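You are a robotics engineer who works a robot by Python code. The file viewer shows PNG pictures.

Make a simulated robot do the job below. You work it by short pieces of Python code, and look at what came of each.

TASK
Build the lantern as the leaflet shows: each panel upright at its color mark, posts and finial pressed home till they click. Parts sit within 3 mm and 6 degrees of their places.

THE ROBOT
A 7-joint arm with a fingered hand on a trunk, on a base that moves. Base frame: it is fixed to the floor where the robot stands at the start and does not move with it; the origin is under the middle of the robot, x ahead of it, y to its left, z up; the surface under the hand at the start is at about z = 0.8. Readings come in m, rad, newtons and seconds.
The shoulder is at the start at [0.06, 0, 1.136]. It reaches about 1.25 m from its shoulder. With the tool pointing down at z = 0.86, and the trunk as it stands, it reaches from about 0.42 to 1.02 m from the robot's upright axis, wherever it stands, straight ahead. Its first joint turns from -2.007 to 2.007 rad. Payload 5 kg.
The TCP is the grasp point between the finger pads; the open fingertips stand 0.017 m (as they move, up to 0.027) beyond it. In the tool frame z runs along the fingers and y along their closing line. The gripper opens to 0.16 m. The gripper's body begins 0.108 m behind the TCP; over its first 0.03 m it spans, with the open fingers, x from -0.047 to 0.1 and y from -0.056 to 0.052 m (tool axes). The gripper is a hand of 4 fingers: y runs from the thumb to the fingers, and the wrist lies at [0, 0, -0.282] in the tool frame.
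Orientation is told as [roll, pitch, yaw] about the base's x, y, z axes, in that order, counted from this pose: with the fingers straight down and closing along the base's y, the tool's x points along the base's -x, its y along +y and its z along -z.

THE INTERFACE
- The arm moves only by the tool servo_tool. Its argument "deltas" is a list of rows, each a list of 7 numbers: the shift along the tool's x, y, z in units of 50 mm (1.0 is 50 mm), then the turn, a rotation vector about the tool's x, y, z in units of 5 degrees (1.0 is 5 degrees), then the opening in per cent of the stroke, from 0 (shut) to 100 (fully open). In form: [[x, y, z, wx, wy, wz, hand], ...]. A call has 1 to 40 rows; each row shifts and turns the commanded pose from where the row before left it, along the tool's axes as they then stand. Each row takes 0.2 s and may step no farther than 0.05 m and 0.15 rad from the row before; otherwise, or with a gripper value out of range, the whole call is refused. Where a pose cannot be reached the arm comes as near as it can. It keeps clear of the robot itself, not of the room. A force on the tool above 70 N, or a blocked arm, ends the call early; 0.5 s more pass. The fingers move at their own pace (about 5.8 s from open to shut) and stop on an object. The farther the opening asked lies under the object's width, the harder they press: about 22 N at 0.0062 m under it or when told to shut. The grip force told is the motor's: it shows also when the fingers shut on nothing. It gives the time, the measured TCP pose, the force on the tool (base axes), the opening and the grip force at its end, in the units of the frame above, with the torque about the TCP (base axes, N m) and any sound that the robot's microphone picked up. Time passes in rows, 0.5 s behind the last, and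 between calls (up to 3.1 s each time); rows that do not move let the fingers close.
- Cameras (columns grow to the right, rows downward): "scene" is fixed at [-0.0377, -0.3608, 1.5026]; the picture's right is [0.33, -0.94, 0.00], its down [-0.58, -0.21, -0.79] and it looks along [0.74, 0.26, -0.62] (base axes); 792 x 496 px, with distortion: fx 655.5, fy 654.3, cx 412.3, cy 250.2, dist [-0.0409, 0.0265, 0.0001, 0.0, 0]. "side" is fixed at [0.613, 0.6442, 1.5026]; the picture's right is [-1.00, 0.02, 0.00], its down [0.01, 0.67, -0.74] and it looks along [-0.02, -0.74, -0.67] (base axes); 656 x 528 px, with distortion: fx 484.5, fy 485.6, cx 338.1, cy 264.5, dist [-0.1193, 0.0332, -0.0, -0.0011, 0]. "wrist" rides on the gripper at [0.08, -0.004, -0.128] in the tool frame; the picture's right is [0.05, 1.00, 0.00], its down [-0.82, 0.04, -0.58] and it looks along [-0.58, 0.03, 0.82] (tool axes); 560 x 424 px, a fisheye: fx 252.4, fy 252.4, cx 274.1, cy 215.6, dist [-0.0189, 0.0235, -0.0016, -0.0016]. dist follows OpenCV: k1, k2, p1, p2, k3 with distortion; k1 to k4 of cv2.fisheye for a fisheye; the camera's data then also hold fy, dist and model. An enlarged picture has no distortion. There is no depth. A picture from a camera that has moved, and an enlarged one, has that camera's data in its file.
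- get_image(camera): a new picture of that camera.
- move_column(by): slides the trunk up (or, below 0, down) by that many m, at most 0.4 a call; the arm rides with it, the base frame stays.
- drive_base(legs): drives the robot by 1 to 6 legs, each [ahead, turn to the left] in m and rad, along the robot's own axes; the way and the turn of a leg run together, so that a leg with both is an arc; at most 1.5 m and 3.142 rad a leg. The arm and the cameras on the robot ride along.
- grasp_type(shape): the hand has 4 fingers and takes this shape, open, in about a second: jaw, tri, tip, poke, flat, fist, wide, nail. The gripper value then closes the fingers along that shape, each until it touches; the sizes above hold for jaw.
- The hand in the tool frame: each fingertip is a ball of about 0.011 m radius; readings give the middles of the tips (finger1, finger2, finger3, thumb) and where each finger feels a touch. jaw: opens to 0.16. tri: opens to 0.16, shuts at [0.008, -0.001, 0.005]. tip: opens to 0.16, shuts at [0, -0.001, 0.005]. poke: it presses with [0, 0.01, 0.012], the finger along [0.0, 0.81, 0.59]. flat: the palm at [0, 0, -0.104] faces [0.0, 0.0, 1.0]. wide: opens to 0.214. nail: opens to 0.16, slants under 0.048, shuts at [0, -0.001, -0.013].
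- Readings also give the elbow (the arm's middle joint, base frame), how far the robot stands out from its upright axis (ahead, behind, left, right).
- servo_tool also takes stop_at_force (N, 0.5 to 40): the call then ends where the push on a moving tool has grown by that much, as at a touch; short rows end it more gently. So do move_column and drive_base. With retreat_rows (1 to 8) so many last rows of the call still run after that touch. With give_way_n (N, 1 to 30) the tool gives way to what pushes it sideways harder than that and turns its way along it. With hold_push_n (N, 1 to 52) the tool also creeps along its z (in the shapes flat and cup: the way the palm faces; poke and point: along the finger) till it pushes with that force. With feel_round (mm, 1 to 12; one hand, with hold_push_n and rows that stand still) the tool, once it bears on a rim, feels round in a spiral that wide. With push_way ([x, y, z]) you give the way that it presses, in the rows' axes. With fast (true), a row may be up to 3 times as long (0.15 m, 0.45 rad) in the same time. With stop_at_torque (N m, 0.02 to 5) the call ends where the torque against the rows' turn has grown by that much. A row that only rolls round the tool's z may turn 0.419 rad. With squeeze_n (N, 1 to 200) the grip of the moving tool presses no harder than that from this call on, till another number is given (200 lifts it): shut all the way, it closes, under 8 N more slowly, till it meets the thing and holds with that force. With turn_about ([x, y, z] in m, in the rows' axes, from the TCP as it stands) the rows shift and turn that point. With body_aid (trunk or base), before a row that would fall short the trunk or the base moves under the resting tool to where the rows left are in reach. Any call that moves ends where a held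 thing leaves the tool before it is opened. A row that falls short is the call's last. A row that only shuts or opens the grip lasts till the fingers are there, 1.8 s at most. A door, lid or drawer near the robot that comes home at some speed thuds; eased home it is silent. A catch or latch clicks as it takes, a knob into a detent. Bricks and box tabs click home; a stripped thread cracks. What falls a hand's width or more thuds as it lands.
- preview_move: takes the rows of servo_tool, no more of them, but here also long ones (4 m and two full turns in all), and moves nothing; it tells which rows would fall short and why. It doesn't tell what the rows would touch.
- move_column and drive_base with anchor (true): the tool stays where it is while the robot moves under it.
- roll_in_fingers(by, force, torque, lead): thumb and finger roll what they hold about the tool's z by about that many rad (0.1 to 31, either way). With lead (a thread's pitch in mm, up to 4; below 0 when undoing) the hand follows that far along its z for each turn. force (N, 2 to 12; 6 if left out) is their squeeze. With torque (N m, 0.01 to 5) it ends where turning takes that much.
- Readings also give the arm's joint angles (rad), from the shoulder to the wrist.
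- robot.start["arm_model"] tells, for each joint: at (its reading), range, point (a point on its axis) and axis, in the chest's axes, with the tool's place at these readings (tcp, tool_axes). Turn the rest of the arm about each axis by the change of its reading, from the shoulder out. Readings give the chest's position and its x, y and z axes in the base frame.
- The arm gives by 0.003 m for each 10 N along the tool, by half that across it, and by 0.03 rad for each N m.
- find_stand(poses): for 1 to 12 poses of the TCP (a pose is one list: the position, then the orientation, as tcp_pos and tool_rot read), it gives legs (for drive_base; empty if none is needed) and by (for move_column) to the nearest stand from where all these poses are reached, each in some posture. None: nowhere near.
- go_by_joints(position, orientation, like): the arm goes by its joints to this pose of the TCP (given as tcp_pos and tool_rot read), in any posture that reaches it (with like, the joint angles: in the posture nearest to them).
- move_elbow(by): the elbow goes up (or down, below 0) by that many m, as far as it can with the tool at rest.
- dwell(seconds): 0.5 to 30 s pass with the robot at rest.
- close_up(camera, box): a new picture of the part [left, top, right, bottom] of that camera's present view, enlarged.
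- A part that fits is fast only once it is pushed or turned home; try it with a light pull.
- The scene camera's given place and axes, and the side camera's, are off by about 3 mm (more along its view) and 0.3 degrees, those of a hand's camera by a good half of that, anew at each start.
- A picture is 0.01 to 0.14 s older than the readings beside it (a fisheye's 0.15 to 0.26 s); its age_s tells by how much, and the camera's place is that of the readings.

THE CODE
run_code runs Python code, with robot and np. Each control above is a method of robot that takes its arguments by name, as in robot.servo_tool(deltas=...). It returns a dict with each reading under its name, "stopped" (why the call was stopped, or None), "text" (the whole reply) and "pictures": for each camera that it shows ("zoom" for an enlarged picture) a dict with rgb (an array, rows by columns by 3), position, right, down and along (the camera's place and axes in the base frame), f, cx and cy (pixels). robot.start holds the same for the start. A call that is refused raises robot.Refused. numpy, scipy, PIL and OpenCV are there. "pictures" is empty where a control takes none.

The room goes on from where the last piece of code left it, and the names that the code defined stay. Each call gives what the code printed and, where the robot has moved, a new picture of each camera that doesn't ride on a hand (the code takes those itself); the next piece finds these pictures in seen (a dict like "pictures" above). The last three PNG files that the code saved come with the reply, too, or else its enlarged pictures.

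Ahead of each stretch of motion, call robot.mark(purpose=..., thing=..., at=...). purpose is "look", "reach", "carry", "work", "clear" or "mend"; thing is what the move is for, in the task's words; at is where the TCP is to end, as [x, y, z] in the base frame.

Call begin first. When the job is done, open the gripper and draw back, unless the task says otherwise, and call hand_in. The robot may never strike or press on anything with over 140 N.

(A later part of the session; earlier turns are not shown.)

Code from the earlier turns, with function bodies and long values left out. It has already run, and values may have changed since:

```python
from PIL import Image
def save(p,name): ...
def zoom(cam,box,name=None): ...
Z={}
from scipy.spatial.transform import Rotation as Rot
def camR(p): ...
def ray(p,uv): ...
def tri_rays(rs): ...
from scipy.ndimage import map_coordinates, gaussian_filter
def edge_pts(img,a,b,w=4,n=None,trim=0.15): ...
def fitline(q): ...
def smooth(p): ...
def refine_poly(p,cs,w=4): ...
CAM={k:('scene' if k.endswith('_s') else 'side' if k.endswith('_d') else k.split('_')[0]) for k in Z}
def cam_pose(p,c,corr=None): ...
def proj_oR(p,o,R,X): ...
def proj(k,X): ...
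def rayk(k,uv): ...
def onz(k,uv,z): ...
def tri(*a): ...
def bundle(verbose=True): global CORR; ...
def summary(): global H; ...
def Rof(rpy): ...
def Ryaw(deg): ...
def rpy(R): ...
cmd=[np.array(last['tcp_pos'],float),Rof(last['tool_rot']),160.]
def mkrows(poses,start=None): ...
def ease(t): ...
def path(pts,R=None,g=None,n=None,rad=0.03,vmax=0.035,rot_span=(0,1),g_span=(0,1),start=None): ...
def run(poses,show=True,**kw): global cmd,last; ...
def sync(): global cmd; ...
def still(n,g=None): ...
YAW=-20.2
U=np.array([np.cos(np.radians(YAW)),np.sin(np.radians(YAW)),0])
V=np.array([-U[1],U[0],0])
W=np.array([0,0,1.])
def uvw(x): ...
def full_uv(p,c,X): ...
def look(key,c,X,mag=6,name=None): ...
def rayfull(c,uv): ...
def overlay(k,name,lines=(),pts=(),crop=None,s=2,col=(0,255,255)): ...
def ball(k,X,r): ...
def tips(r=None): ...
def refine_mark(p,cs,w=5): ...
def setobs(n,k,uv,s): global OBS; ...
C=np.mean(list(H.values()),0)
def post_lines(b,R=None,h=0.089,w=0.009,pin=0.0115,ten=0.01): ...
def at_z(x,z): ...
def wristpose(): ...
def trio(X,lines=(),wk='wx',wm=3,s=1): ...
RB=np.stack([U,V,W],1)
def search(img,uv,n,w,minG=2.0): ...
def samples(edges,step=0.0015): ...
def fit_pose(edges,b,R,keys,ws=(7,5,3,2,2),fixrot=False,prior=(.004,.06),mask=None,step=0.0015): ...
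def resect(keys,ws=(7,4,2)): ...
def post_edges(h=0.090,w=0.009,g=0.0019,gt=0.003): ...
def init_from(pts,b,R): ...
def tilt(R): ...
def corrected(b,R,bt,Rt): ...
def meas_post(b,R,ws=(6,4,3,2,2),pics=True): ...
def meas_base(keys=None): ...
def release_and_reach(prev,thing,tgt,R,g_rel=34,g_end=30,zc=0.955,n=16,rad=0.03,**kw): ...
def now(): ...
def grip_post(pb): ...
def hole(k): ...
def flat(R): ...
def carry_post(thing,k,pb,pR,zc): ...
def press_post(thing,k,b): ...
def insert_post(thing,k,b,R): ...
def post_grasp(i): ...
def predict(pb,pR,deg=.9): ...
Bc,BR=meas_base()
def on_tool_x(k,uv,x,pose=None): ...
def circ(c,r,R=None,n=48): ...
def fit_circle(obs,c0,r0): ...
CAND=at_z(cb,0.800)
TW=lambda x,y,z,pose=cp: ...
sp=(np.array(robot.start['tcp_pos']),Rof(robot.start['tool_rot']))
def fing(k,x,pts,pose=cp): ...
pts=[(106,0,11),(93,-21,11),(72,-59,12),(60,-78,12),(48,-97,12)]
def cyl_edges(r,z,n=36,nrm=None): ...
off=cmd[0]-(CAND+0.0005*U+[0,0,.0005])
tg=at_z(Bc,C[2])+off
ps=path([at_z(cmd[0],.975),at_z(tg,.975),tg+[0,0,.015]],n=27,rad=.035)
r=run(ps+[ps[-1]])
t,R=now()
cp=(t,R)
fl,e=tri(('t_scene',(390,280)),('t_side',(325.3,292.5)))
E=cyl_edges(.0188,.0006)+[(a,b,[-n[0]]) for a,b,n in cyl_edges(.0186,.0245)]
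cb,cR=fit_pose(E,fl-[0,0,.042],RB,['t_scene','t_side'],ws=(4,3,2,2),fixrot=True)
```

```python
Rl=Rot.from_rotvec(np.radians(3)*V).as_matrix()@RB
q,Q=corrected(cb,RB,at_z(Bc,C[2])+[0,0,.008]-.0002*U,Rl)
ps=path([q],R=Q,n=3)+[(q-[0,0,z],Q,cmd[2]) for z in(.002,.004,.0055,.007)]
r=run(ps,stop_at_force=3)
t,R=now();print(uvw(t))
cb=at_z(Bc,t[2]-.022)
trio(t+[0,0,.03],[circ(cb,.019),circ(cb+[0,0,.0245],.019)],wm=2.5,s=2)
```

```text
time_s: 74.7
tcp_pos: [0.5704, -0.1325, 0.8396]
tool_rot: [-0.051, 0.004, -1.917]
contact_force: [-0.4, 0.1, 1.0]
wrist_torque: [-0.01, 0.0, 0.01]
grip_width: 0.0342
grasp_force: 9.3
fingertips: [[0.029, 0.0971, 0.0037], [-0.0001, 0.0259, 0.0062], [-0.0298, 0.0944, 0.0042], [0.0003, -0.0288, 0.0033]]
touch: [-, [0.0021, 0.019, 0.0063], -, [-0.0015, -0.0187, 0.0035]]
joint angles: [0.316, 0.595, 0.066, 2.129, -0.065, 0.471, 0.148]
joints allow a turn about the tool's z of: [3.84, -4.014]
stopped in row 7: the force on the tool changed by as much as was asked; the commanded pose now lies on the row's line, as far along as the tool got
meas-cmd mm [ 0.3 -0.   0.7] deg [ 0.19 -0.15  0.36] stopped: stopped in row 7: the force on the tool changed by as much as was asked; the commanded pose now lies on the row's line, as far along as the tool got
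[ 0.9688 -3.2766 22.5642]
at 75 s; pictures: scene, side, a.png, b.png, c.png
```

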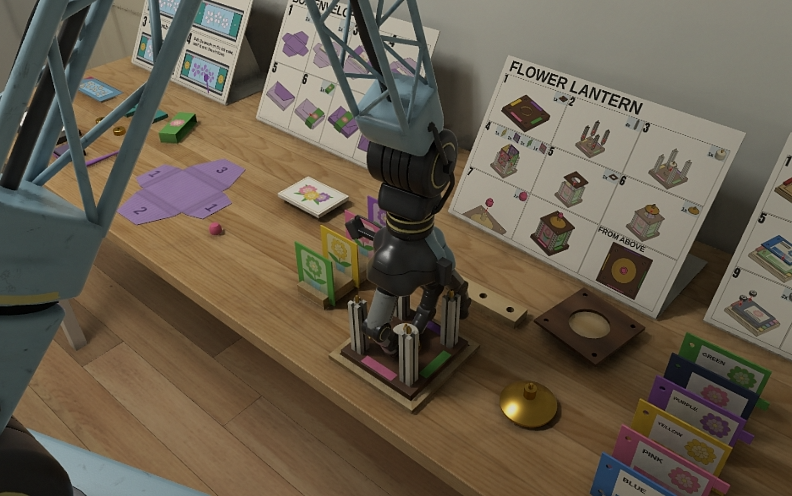

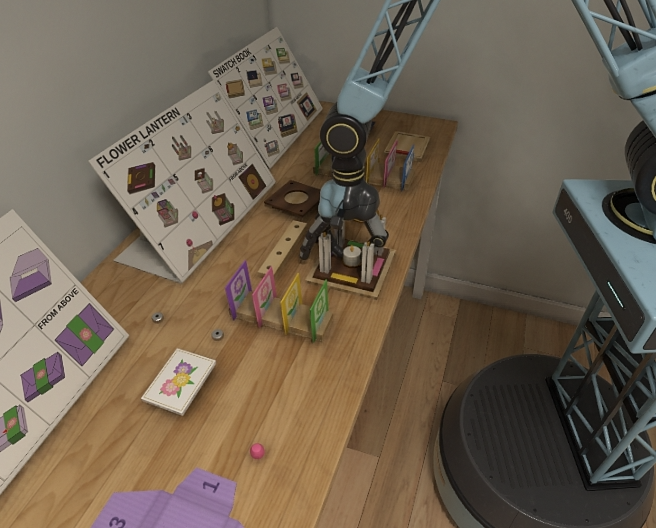

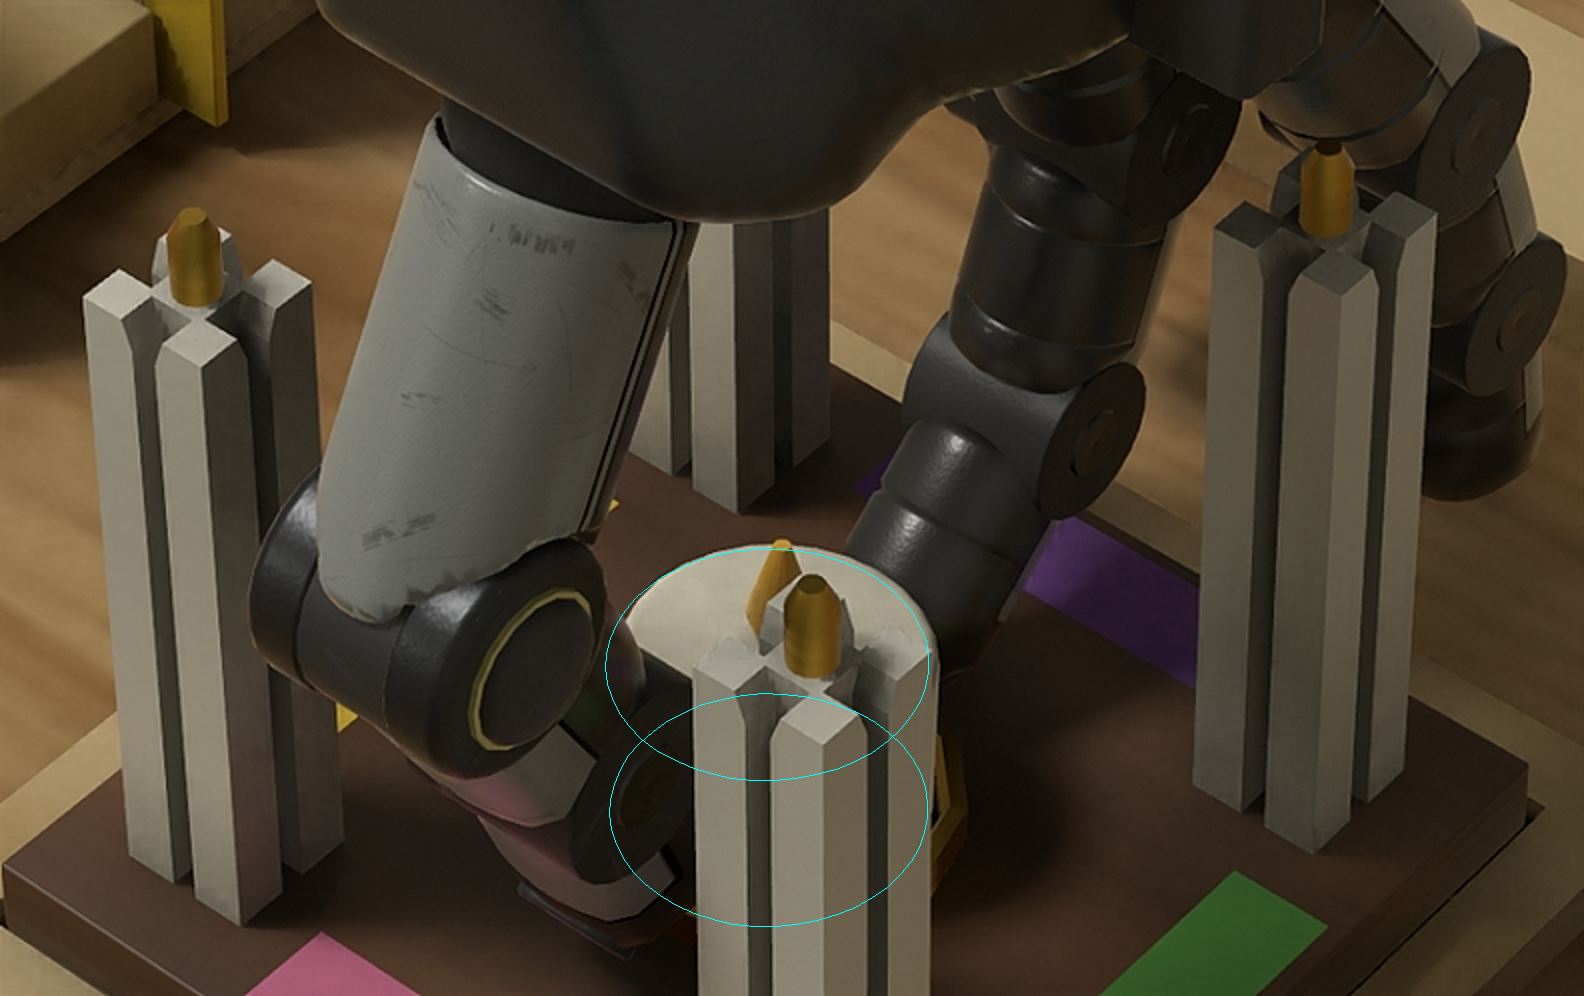

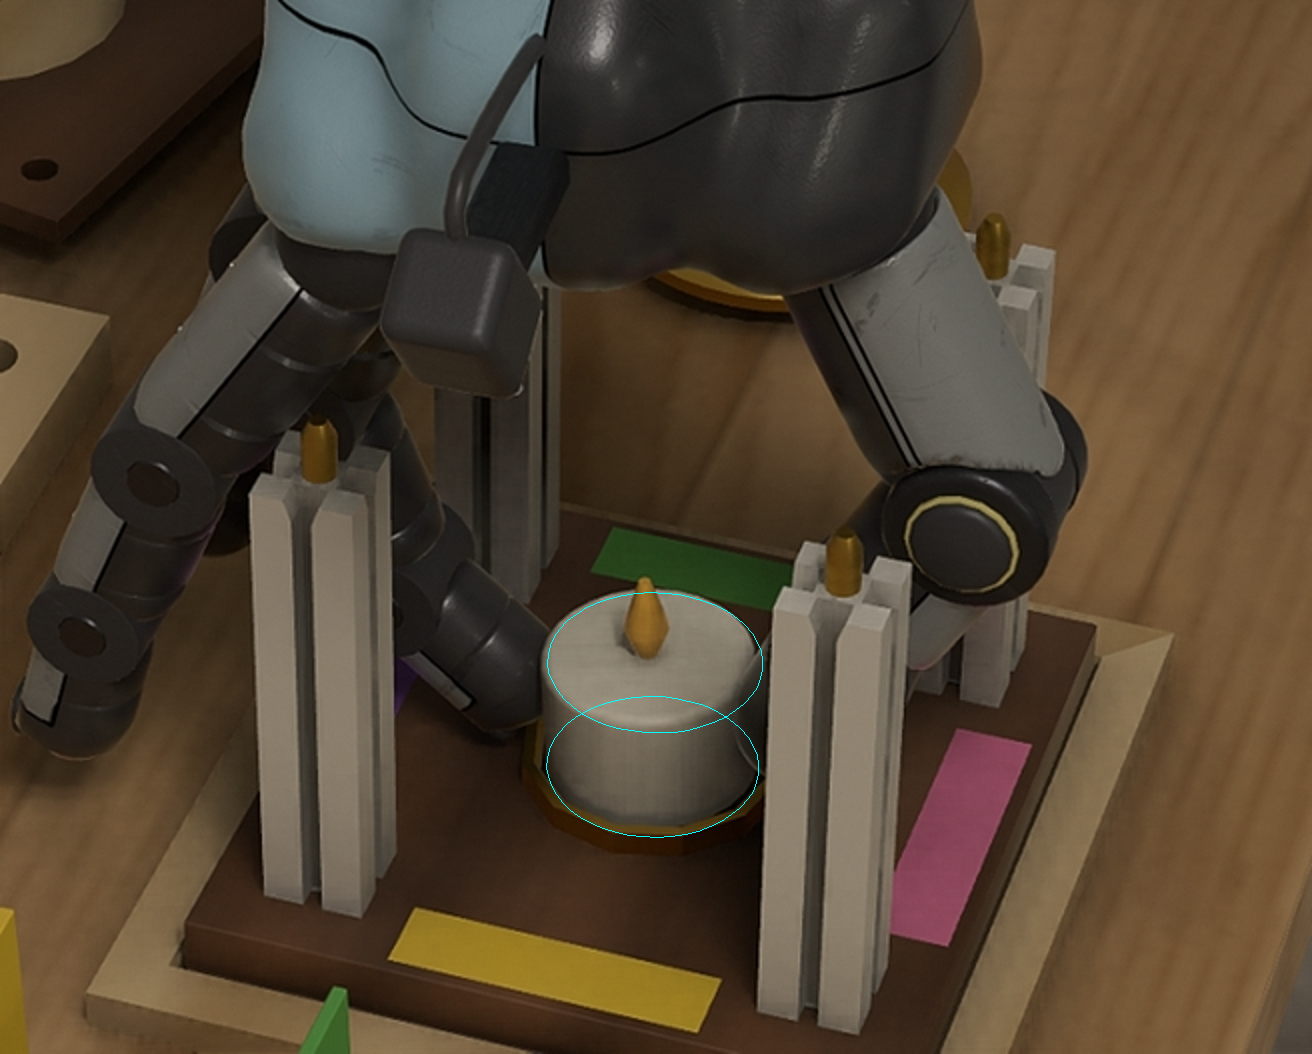

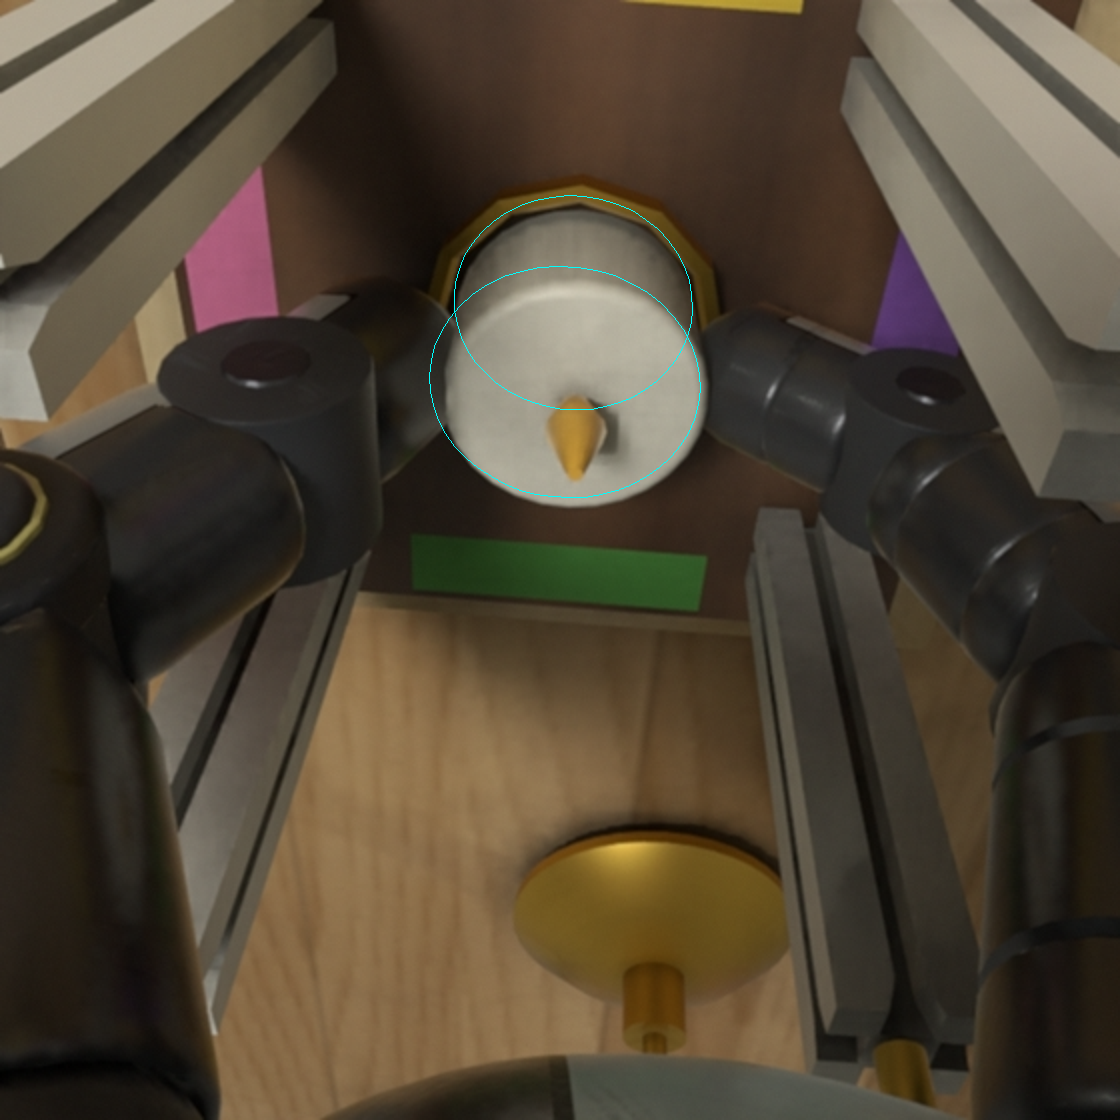

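```python
cmd[0]=cmd[0]+[0,0,.0005]
def box_edges(hx,hy,z0,z1):
    E=[];X=np.array([1.,0,0]);Y=np.array([0,1.,0])
    for sx in(-1,1):
        for sy in(-1,1): E.append(([sx*hx,sy*hy,z0],[sx*hx,sy*hy,z1],[sx*X,sy*Y]))
    for z,n in((z0,-W),(z1,W)):
        for s in(-1,1):
            E.append(([s*hx,-hy,z],[s*hx,hy,z],[s*X,n]));E.append(([-hx,s*hy,z],[hx,s*hy,z],[s*Y,n]))
    return E
def elines(E,b,R): return [[b+R@np.array(a),b+R@np.array(c)] for a,c,_ in E]
x,e=tri(('pan_s',(355,461)),('pan_s',(355,461))) if 0 else (None,None)
def on_plane(k,uv,p0,n):
    o,d=rayk(k,uv);return o+d*((p0-o)@n)/(d@n)
print(uvw(on_plane('pan_s',(354,462),C+.003*U,U)),uvw(on_plane('pan_d',(507,476),C+.003*U,U)),uvw(on_plane('pan_d',(361,436),C+.058*U,U)))
PAN={}
for hy in(.0395,.040,.0405):
  for hx in(.00125,.0015):
    b,R=fit_pose(box_edges(hx,hy,0,.088),at_z(C+.0593*U+.1848*V,.8043),RB,['pan_s','pan_d'],ws=(3,2,2,1.5));print(hx,hy,uvw(b),tilt(R))
PE=box_edges(.0015,.040,0,.088)
for k,u in(('green',.0043),('yellow',.0593),('pink',.1143),('purple',.1693)):
    PAN[k]=fit_pose(PE,at_z(C+u*U+.1848*V,.8043),RB,['pan_s','pan_d'],ws=(3,2,2,1.5));print(k,uvw(PAN[k][0]),tilt(PAN[k][1]))
L=sum([elines(PE,*PAN[k]) for k in PAN],[])
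overlay('pan_s','a.png',L,crop=[180,120,480,480],s=3);overlay('pan_d','b.png',L,crop=[310,90,620,490],s=3)
```

```text
[  3.     146.9923 -13.4879] [  3.     222.0291 -16.4019] [ 58.     223.8403 -13.9606]
 fit {'pan_s': (266, 0.87), 'pan_d': (288, 0.99)}
0.00125 0.0395 [ 57.7499 184.964  -12.5766] [-0.0249  1.2512 -0.1037]
 fit {'pan_s': (252, 0.9), 'pan_d': (238, 0.74)}
0.0015 0.0395 [ 58.0164 185.1142 -12.5627] [-0.1701  0.9995 -0.1008]
 fit {'pan_s': (256, 0.9), 'pan_d': (282, 0.99)}
0.00125 0.04 [ 57.4035 185.502  -12.3896] [0.1949 1.3805 0.19  ]
 fit {'pan_s': (200, 0.77), 'pan_d': (202, 0.84)}
0.0015 0.04 [ 58.204  184.7353 -12.5632] [-0.3233  0.9213  0.1289]
 fit {'pan_s': (227, 0.96), 'pan_d': (280, 0.9)}
0.00125 0.0405 [ 58.1172 184.4942 -12.8527] [0.2444 1.1446 0.4727]
 fit {'pan_s': (222, 0.86), 'pan_d': (202, 0.8)}
0.0015 0.0405 [ 58.3921 184.3824 -13.1002] [0.0906 1.1168 0.5661]
 fit {'pan_s': (271, 0.93), 'pan_d': (180, 0.94)}
green [  2.9976 185.2877 -13.0978] [-0.047   1.3656 -0.2696]
 fit {'pan_s': (200, 0.77), 'pan_d': (202, 0.84)}
yellow [ 58.204  184.7353 -12.5632] [-0.3233  0.9213  0.1289]
 fit {'pan_s': (212, 0.89), 'pan_d': (202, 0.79)}
pink [112.7312 185.5418 -12.5552] [0.1067 1.1824 0.3103]
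 fit {'pan_s': (190, 0.83), 'pan_d': (235, 0.86)}
purple [168.2372 184.8821 -12.6594] [-0.0383  0.9882  0.279 ]
at 75 s; pictures: a.png, b.png
```

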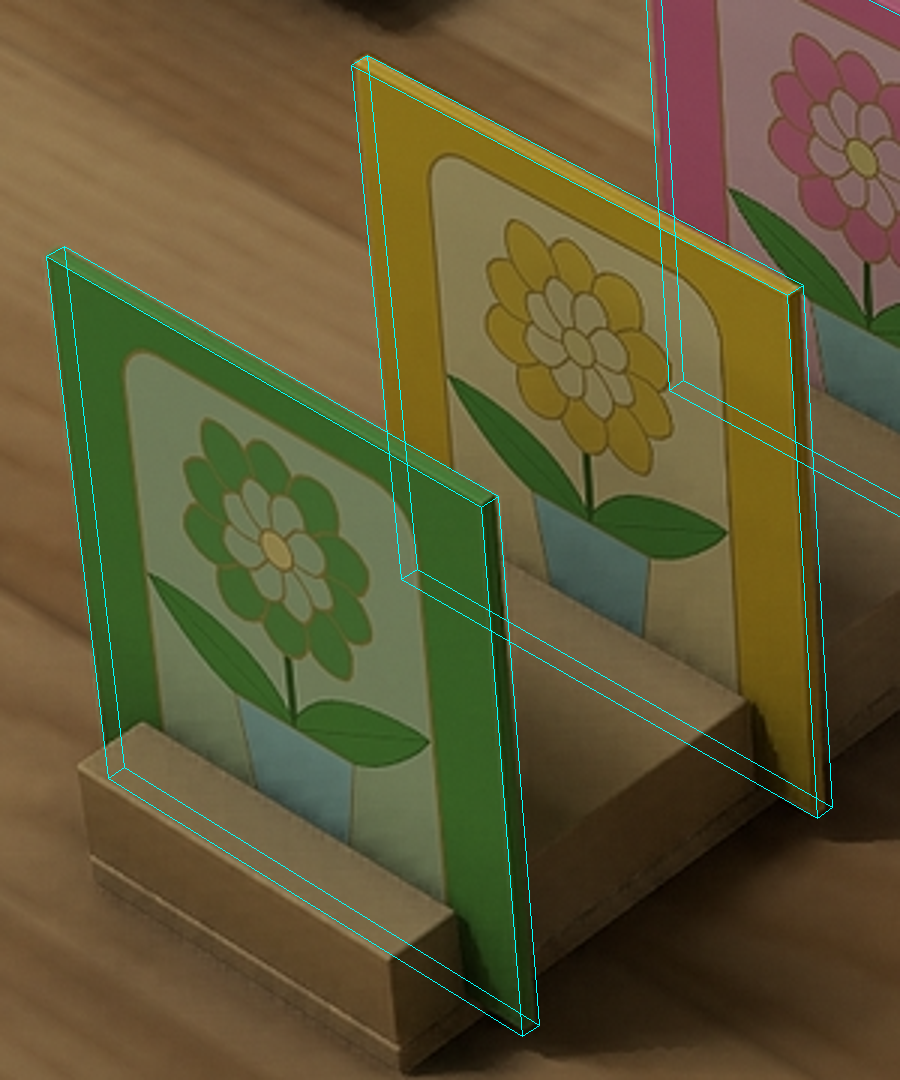

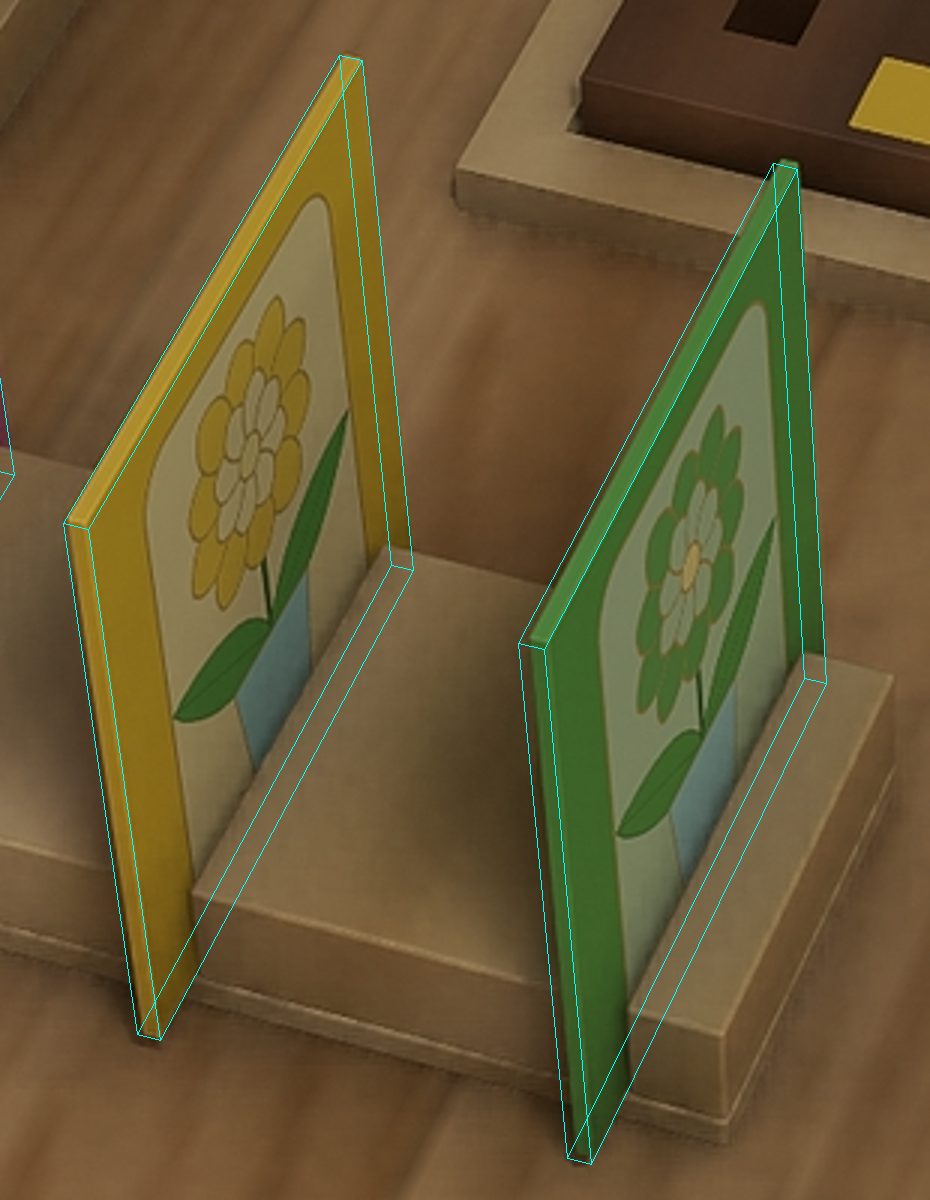

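```python
PE=box_edges(.0012,.0397,0,.089)
for k,u in(('green',.0026),('yellow',.0576),('pink',.1126),('purple',.1676)):
    PAN[k]=fit_pose(PE,at_z(C+u*U+.185*V,.8035),Rot.from_rotvec(np.radians(1.25)*V).as_matrix()@RB,['pan_s','pan_d'],ws=(2,2,1.5));print(k,uvw(PAN[k][0]),tilt(PAN[k][1]))
LEAN=4.3
def pan_R(yaw):
    R=Ryaw(yaw);return Rot.from_rotvec(-np.radians(LEAN)*R[:,0]).as_matrix()@R
print('hand axis (up) in uvw',RB.T@-pan_R(YAW-90)[:,2])
def pan_grasp(k,yaw):
    b,Rp=PAN[k];pin=b+Rp[:,2]*.076-0.0005*U;R=pan_R(yaw);return pin-R@np.array([0,-.0003,.005]),R
q,Q=pan_grasp('purple',YAW-90)
robot.mark(purpose='clear',thing='candle',at=[float(a) for a in at_z(cmd[0],.96)])
run(still(1,50),show=False)
robot.mark(purpose='reach',thing='purple panel',at=[float(a) for a in q])
ps=path([at_z(cmd[0],.975),at_z(q,.96),q],R=Q,g=17,n=22,rad=.035,rot_span=(.35,.75),g_span=(.25,.7))
r=run(ps+[ps[-1]])
print('now-cmd',(now()[0]-cmd[0])*1000);Bc,BR=meas_base()
trio(q-[0,0,.02],elines(PE,*PAN['purple']))
```

```text
fit {'pan_s': (317, 1.0), 'pan_d': (284, 0.99)}
green [  2.6115 185.0939 -13.2848] [0.0645 1.2111 0.0189]
 fit {'pan_s': (277, 0.99), 'pan_d': (283, 0.99)}
yellow [ 57.56   185.1684 -13.4938] [ 0.0571  1.32   -0.0095]
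 fit {'pan_s': (277, 0.99), 'pan_d': (288, 0.98)}
pink [112.5615 185.1849 -13.5281] [0.0399 1.3477 0.0017]
 fit {'pan_s': (267, 0.98), 'pan_d': (283, 0.99)}
purple [167.4931 185.2632 -13.4974] [0.0844 1.4219 0.0122]
hand axis (up) in uvw [-0.075  -0.      0.9972]
meas-cmd mm [ 0.3 -0.  -0.2] deg [0.21 0.08 0.14] stopped: None
time_s: 81.2
tcp_pos: [0.791, -0.0173, 0.8829]
tool_rot: [0.073, -0.002, -1.924]
contact_force: [0.1, 0.4, 0.0]
wrist_torque: [0.01, 0.01, -0.03]
grip_width: 0.0165
grasp_force: 0.1
fingertips: [[0.0303, 0.1256, -0.0147], [0.0002, 0.0188, 0.0067], [-0.0301, 0.1252, -0.0152], [-0.0004, -0.0205, 0.0036]]
joint angles: [0.049, 0.74, 0.051, 1.66, -0.094, 0.675, 0.41]
joints allow a turn about the tool's z of: [3.491, -4.189]
meas-cmd mm [-0.7 -1.  -1.4] deg [-0.07  0.15 -0.04] stopped: None
now-cmd [-0.4242 -0.5132 -0.2504]
 fit {'b_scene': (335, 0.99), 'b_side': (296, 0.94)}
 base [-0.58 -0.45 -0.02] [-0.03  0.02 -0.09]
at 81 s; pictures: scene, side, a.png, b.png, c.png
```

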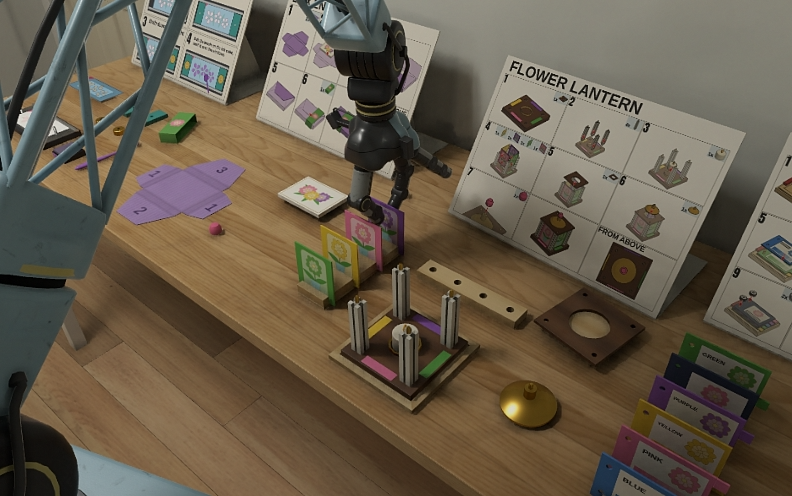

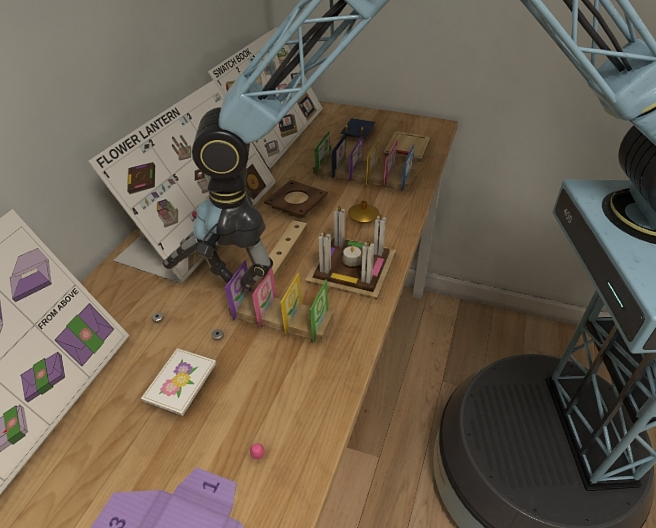

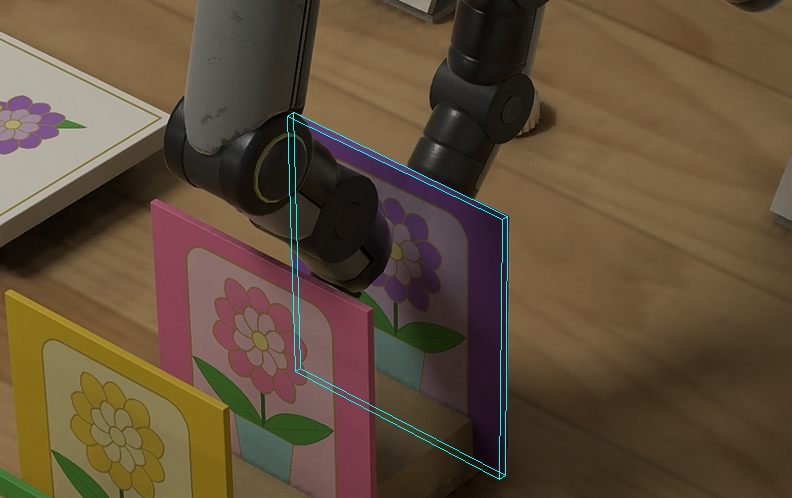

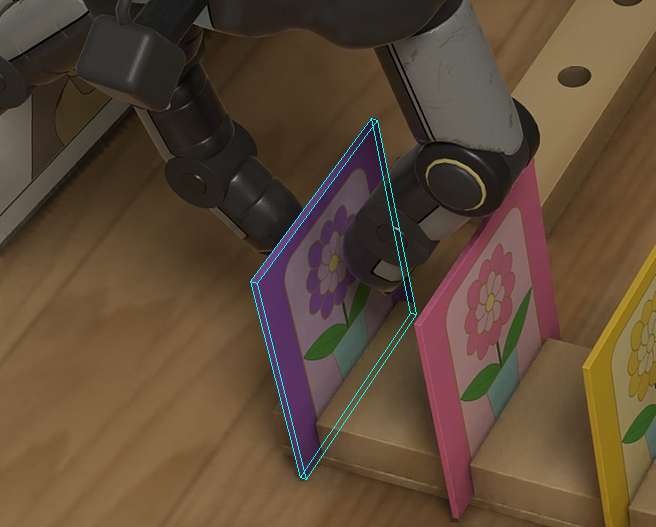

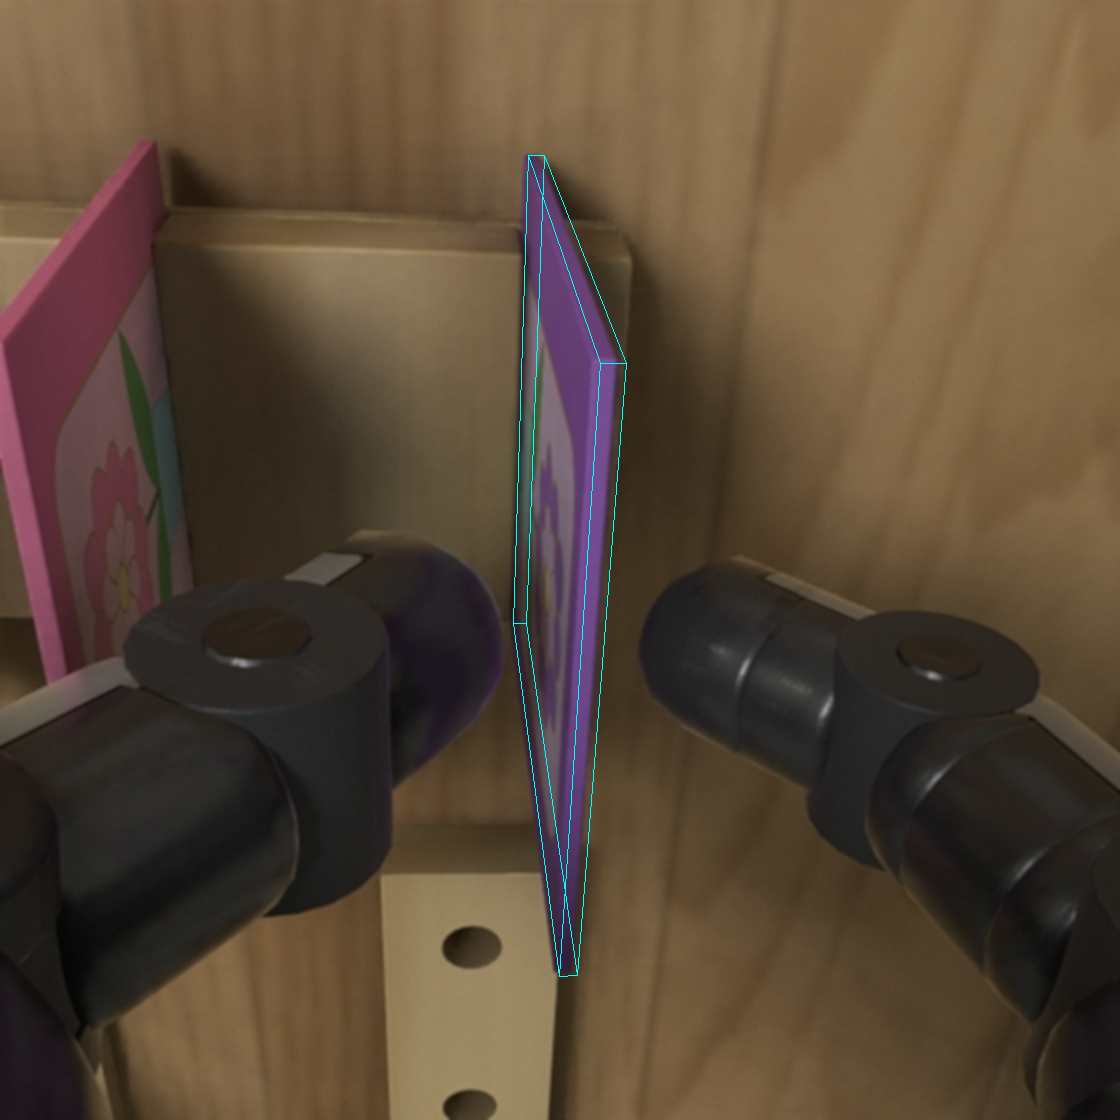

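```python
import io,contextlib
def score(E,b,R,keys):
    X,T,N=samples(E);tot=0;out={}
    for k in keys:
        o,_=cam_pose(Z[k],CAM[k]);Xw=b+X@R.T;vd=o-Xw;vd/=np.linalg.norm(vd,axis=1)[:,None]
        vis=(np.einsum('nij,nj->ni',N@R.T,vd)>0.05).any(1)
        uv=proj(k,Xw);t=proj(k,Xw+1e-4*T@R.T)-uv;t/=np.linalg.norm(t,axis=1)[:,None];n=np.stack([-t[:,1],t[:,0]],1)
        e,ok=search(smooth(Z[k]),uv,n,2);c=int((vis&ok&(np.linalg.norm(e-uv,axis=1)<.7)).sum());tot+=c;out[k]=(c,int(vis.sum()))
    return tot,out
_sm={}
def smooth(p):
    if '_sm' not in p: p['_sm']=gaussian_filter(np.asarray(p['rgb'],float),(0.8,0.8,0))
    return p['_sm']
def multi_fit(E,b,R,keys,piv,n=14,sr=.02,st=.0007,rounds=2):
    rng=np.random.default_rng(0);best=(-1,)
    for rd in range(rounds):
        for i in range(n):
            D=Rot.from_rotvec(rng.normal(0,sr,3)*(i>0)).as_matrix();g=b+R@piv;b0=g+D@(b-g)+rng.normal(0,st,3)*(i>0)
            with contextlib.redirect_stdout(io.StringIO()): bb,RR=fit_pose(E,b0,D@R,keys,ws=(10,6,3,2) if rd==0 else (4,3,2,1.5),step=.003)
            s,o=score(E,bb,RR,keys)
            if s>best[0]:best=(s,bb,RR,o)
        b,R=best[1:3];sr=.008;st=.0007
    with contextlib.redirect_stdout(io.StringIO()): b,R=fit_pose(E,b,R,keys,ws=(2,1.5))
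    print(' score',score(E,b,R,keys));return b,R
def side_by_side(ims,name):
    im=Image.new('RGB',(sum(i.width for i in ims),max(i.height for i in ims)));x=0
    for i in ims: im.paste(i,(x,0));x+=i.width
    im.save(name)
def meas_pan(b,R,Rref=RB,**kw):
    for c in('scene','side'): look('t_'+c,c,b+[0,0,.035],5.5)
    b,R=multi_fit(PE,b,R,['t_scene','t_side'],np.array([0,0,.076]),**kw)
    print(' panel uvw',uvw(b).round(2),'tilt(uvw axes)',(RB.T@np.degrees(Rot.from_matrix(R@Rref.T).as_rotvec())).round(2))
    side_by_side([overlay('t_'+c,None,elines(PE,b,R),crop=[proj('t_'+c,b)[0]-200,0,proj('t_'+c,b)[0]+200,498],s=2) for c in('scene','side')],'a.png')
    return b,R
r=run(still(3,0),squeeze_n=12)
pb,pR=meas_pan(*PAN['purple'],sr=.01)
look('t_w','wx',cmd[0]-[0,0,.02],3,'c.png');
```

```text
time_s: 83.3
tcp_pos: [0.791, -0.0173, 0.883]
tool_rot: [0.073, -0.002, -1.924]
contact_force: [-0.4, -0.1, 0.5]
mean force: [-0.02, 0.12, 0.33]
wrist_torque: [-0.01, 0.02, 0.03]
grip_width: 0.0
grasp_force: 11.7
fingertips: [[0.03, 0.1023, 0.0017], [0.0003, 0.0091, 0.0064], [-0.0301, 0.1027, 0.0007], [0.0003, -0.0114, 0.0045]]
touch: [-, [0.0002, 0.001, 0.0051], -, [0.0, -0.0019, 0.0047]]
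joint angles: [0.049, 0.74, 0.051, 1.66, -0.094, 0.674, 0.41]
joints allow a turn about the tool's z of: [3.491, -4.189]
meas-cmd mm [-0.7 -1.  -1.3] deg [-0.07  0.15 -0.04] stopped: None
 score (445, {'t_scene': (195, 339), 't_side': (250, 339)})
 panel uvw [167.22 185.15 -12.63] tilt(uvw axes) [ 0.11  1.76 -0.06]
at 83 s; pictures: scene, side, a.png, c.png
```

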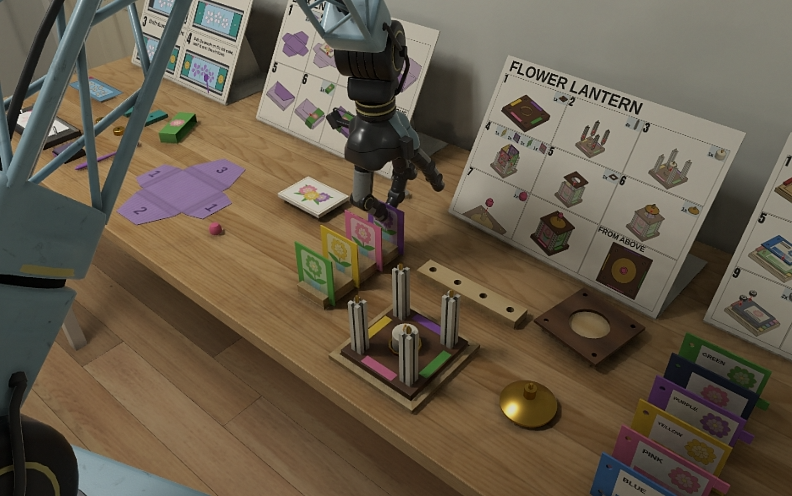

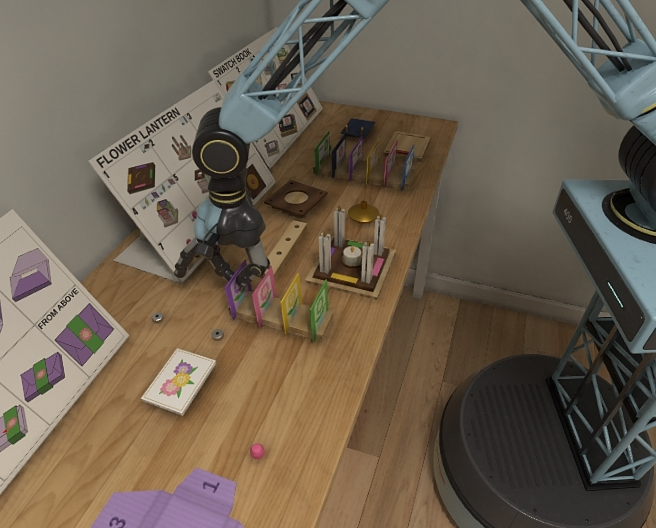

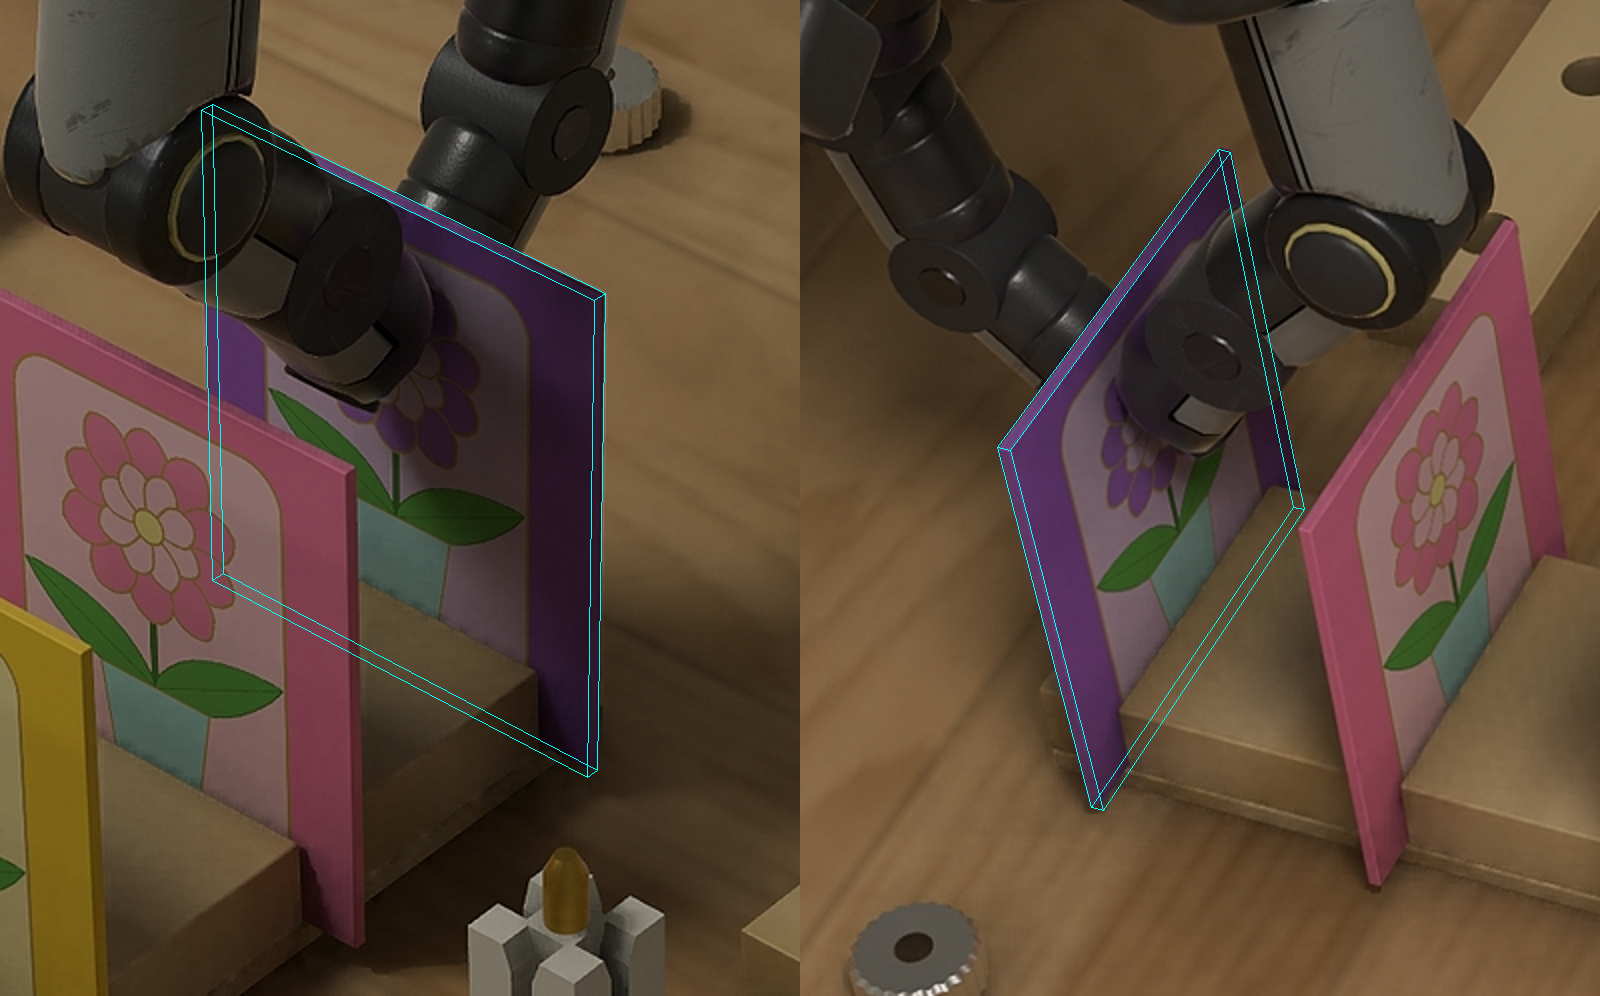

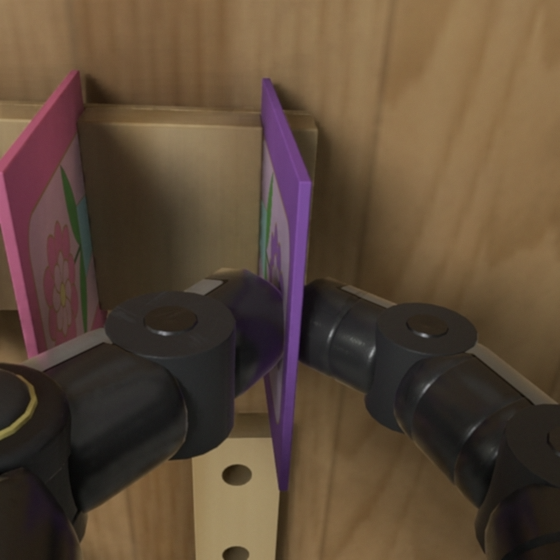

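```python
SLOT={'purple':('YP','PG'),'green':('PG','GK'),'pink':('GK','KY'),'yellow':('KY','YP')}
def slot(k): return (hole(SLOT[k][0])+hole(SLOT[k][1]))/2
def Rz(d): return Rot.from_euler('z',d,degrees=True).as_matrix()
def pan_carry_path(k,pb,pR,turn,n,span=(.25,.85)):
    Rt=Rz(turn)@flat(BR);bt=slot(k)+[0,0,.103];q,Q=corrected(pb,pR,bt,Rt)
    Qy=Rz(-turn)@Q
    ps=path([at_z(cmd[0],1.025),at_z(q,1.025),q],R=Qy,n=n,rad=.06,rot_span=span)
    n=len(ps);ps=[(p,Rz(turn*ease(np.clip(((i+1)/n-span[0])/(span[1]-span[0]),0,1)))@R,g) for i,(p,R,g) in enumerate(ps)]
    return ps,bt,Rt
ps,bt,Rt=pan_carry_path('purple',pb,pR,0,21)
robot.mark(purpose='carry',thing='purple panel',at=[float(a) for a in ps[-1][0]-[0,0,.103]])
r=run(ps+[ps[-1]])
pb,pR=meas_pan(bt,Rt,Rt,sr=.03);print('slot',uvw(slot('purple')))
look('t_w','wx',cmd[0]-[0,0,.05],3,'c.png');
```

```text
time_s: 87.9
tcp_pos: [0.61, -0.1478, 0.9997]
tool_rot: [0.102, -0.004, -1.922]
contact_force: [-0.9, -0.6, 0.5]
wrist_torque: [0.03, 0.03, 0.0]
grip_width: 0.0
grasp_force: 12.1
fingertips: [[0.03, 0.0951, 0.0048], [0.0003, 0.0091, 0.0064], [-0.03, 0.0958, 0.0047], [-0.0004, -0.0113, 0.0028]]
touch: [-, [-0.0002, 0.0008, 0.0047], -, [-0.0003, -0.001, 0.0056]]
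joint angles: [0.298, 0.326, 0.049, 2.086, -0.051, 0.628, 0.136]
joints allow a turn about the tool's z of: [3.84, -4.014]
meas-cmd mm [-0.1 -0.6 -0.3] deg [-0.04  0.24  0.11] stopped: None
 score (445, {'t_scene': (205, 339), 't_side': (240, 339)})
 panel uvw [ 43.19  -1.1  103.35] tilt(uvw axes) [-0.2   0.54  0.27]
slot [44.414  -0.4991  0.    ]
at 88 s; pictures: scene, side, a.png, c.png
```

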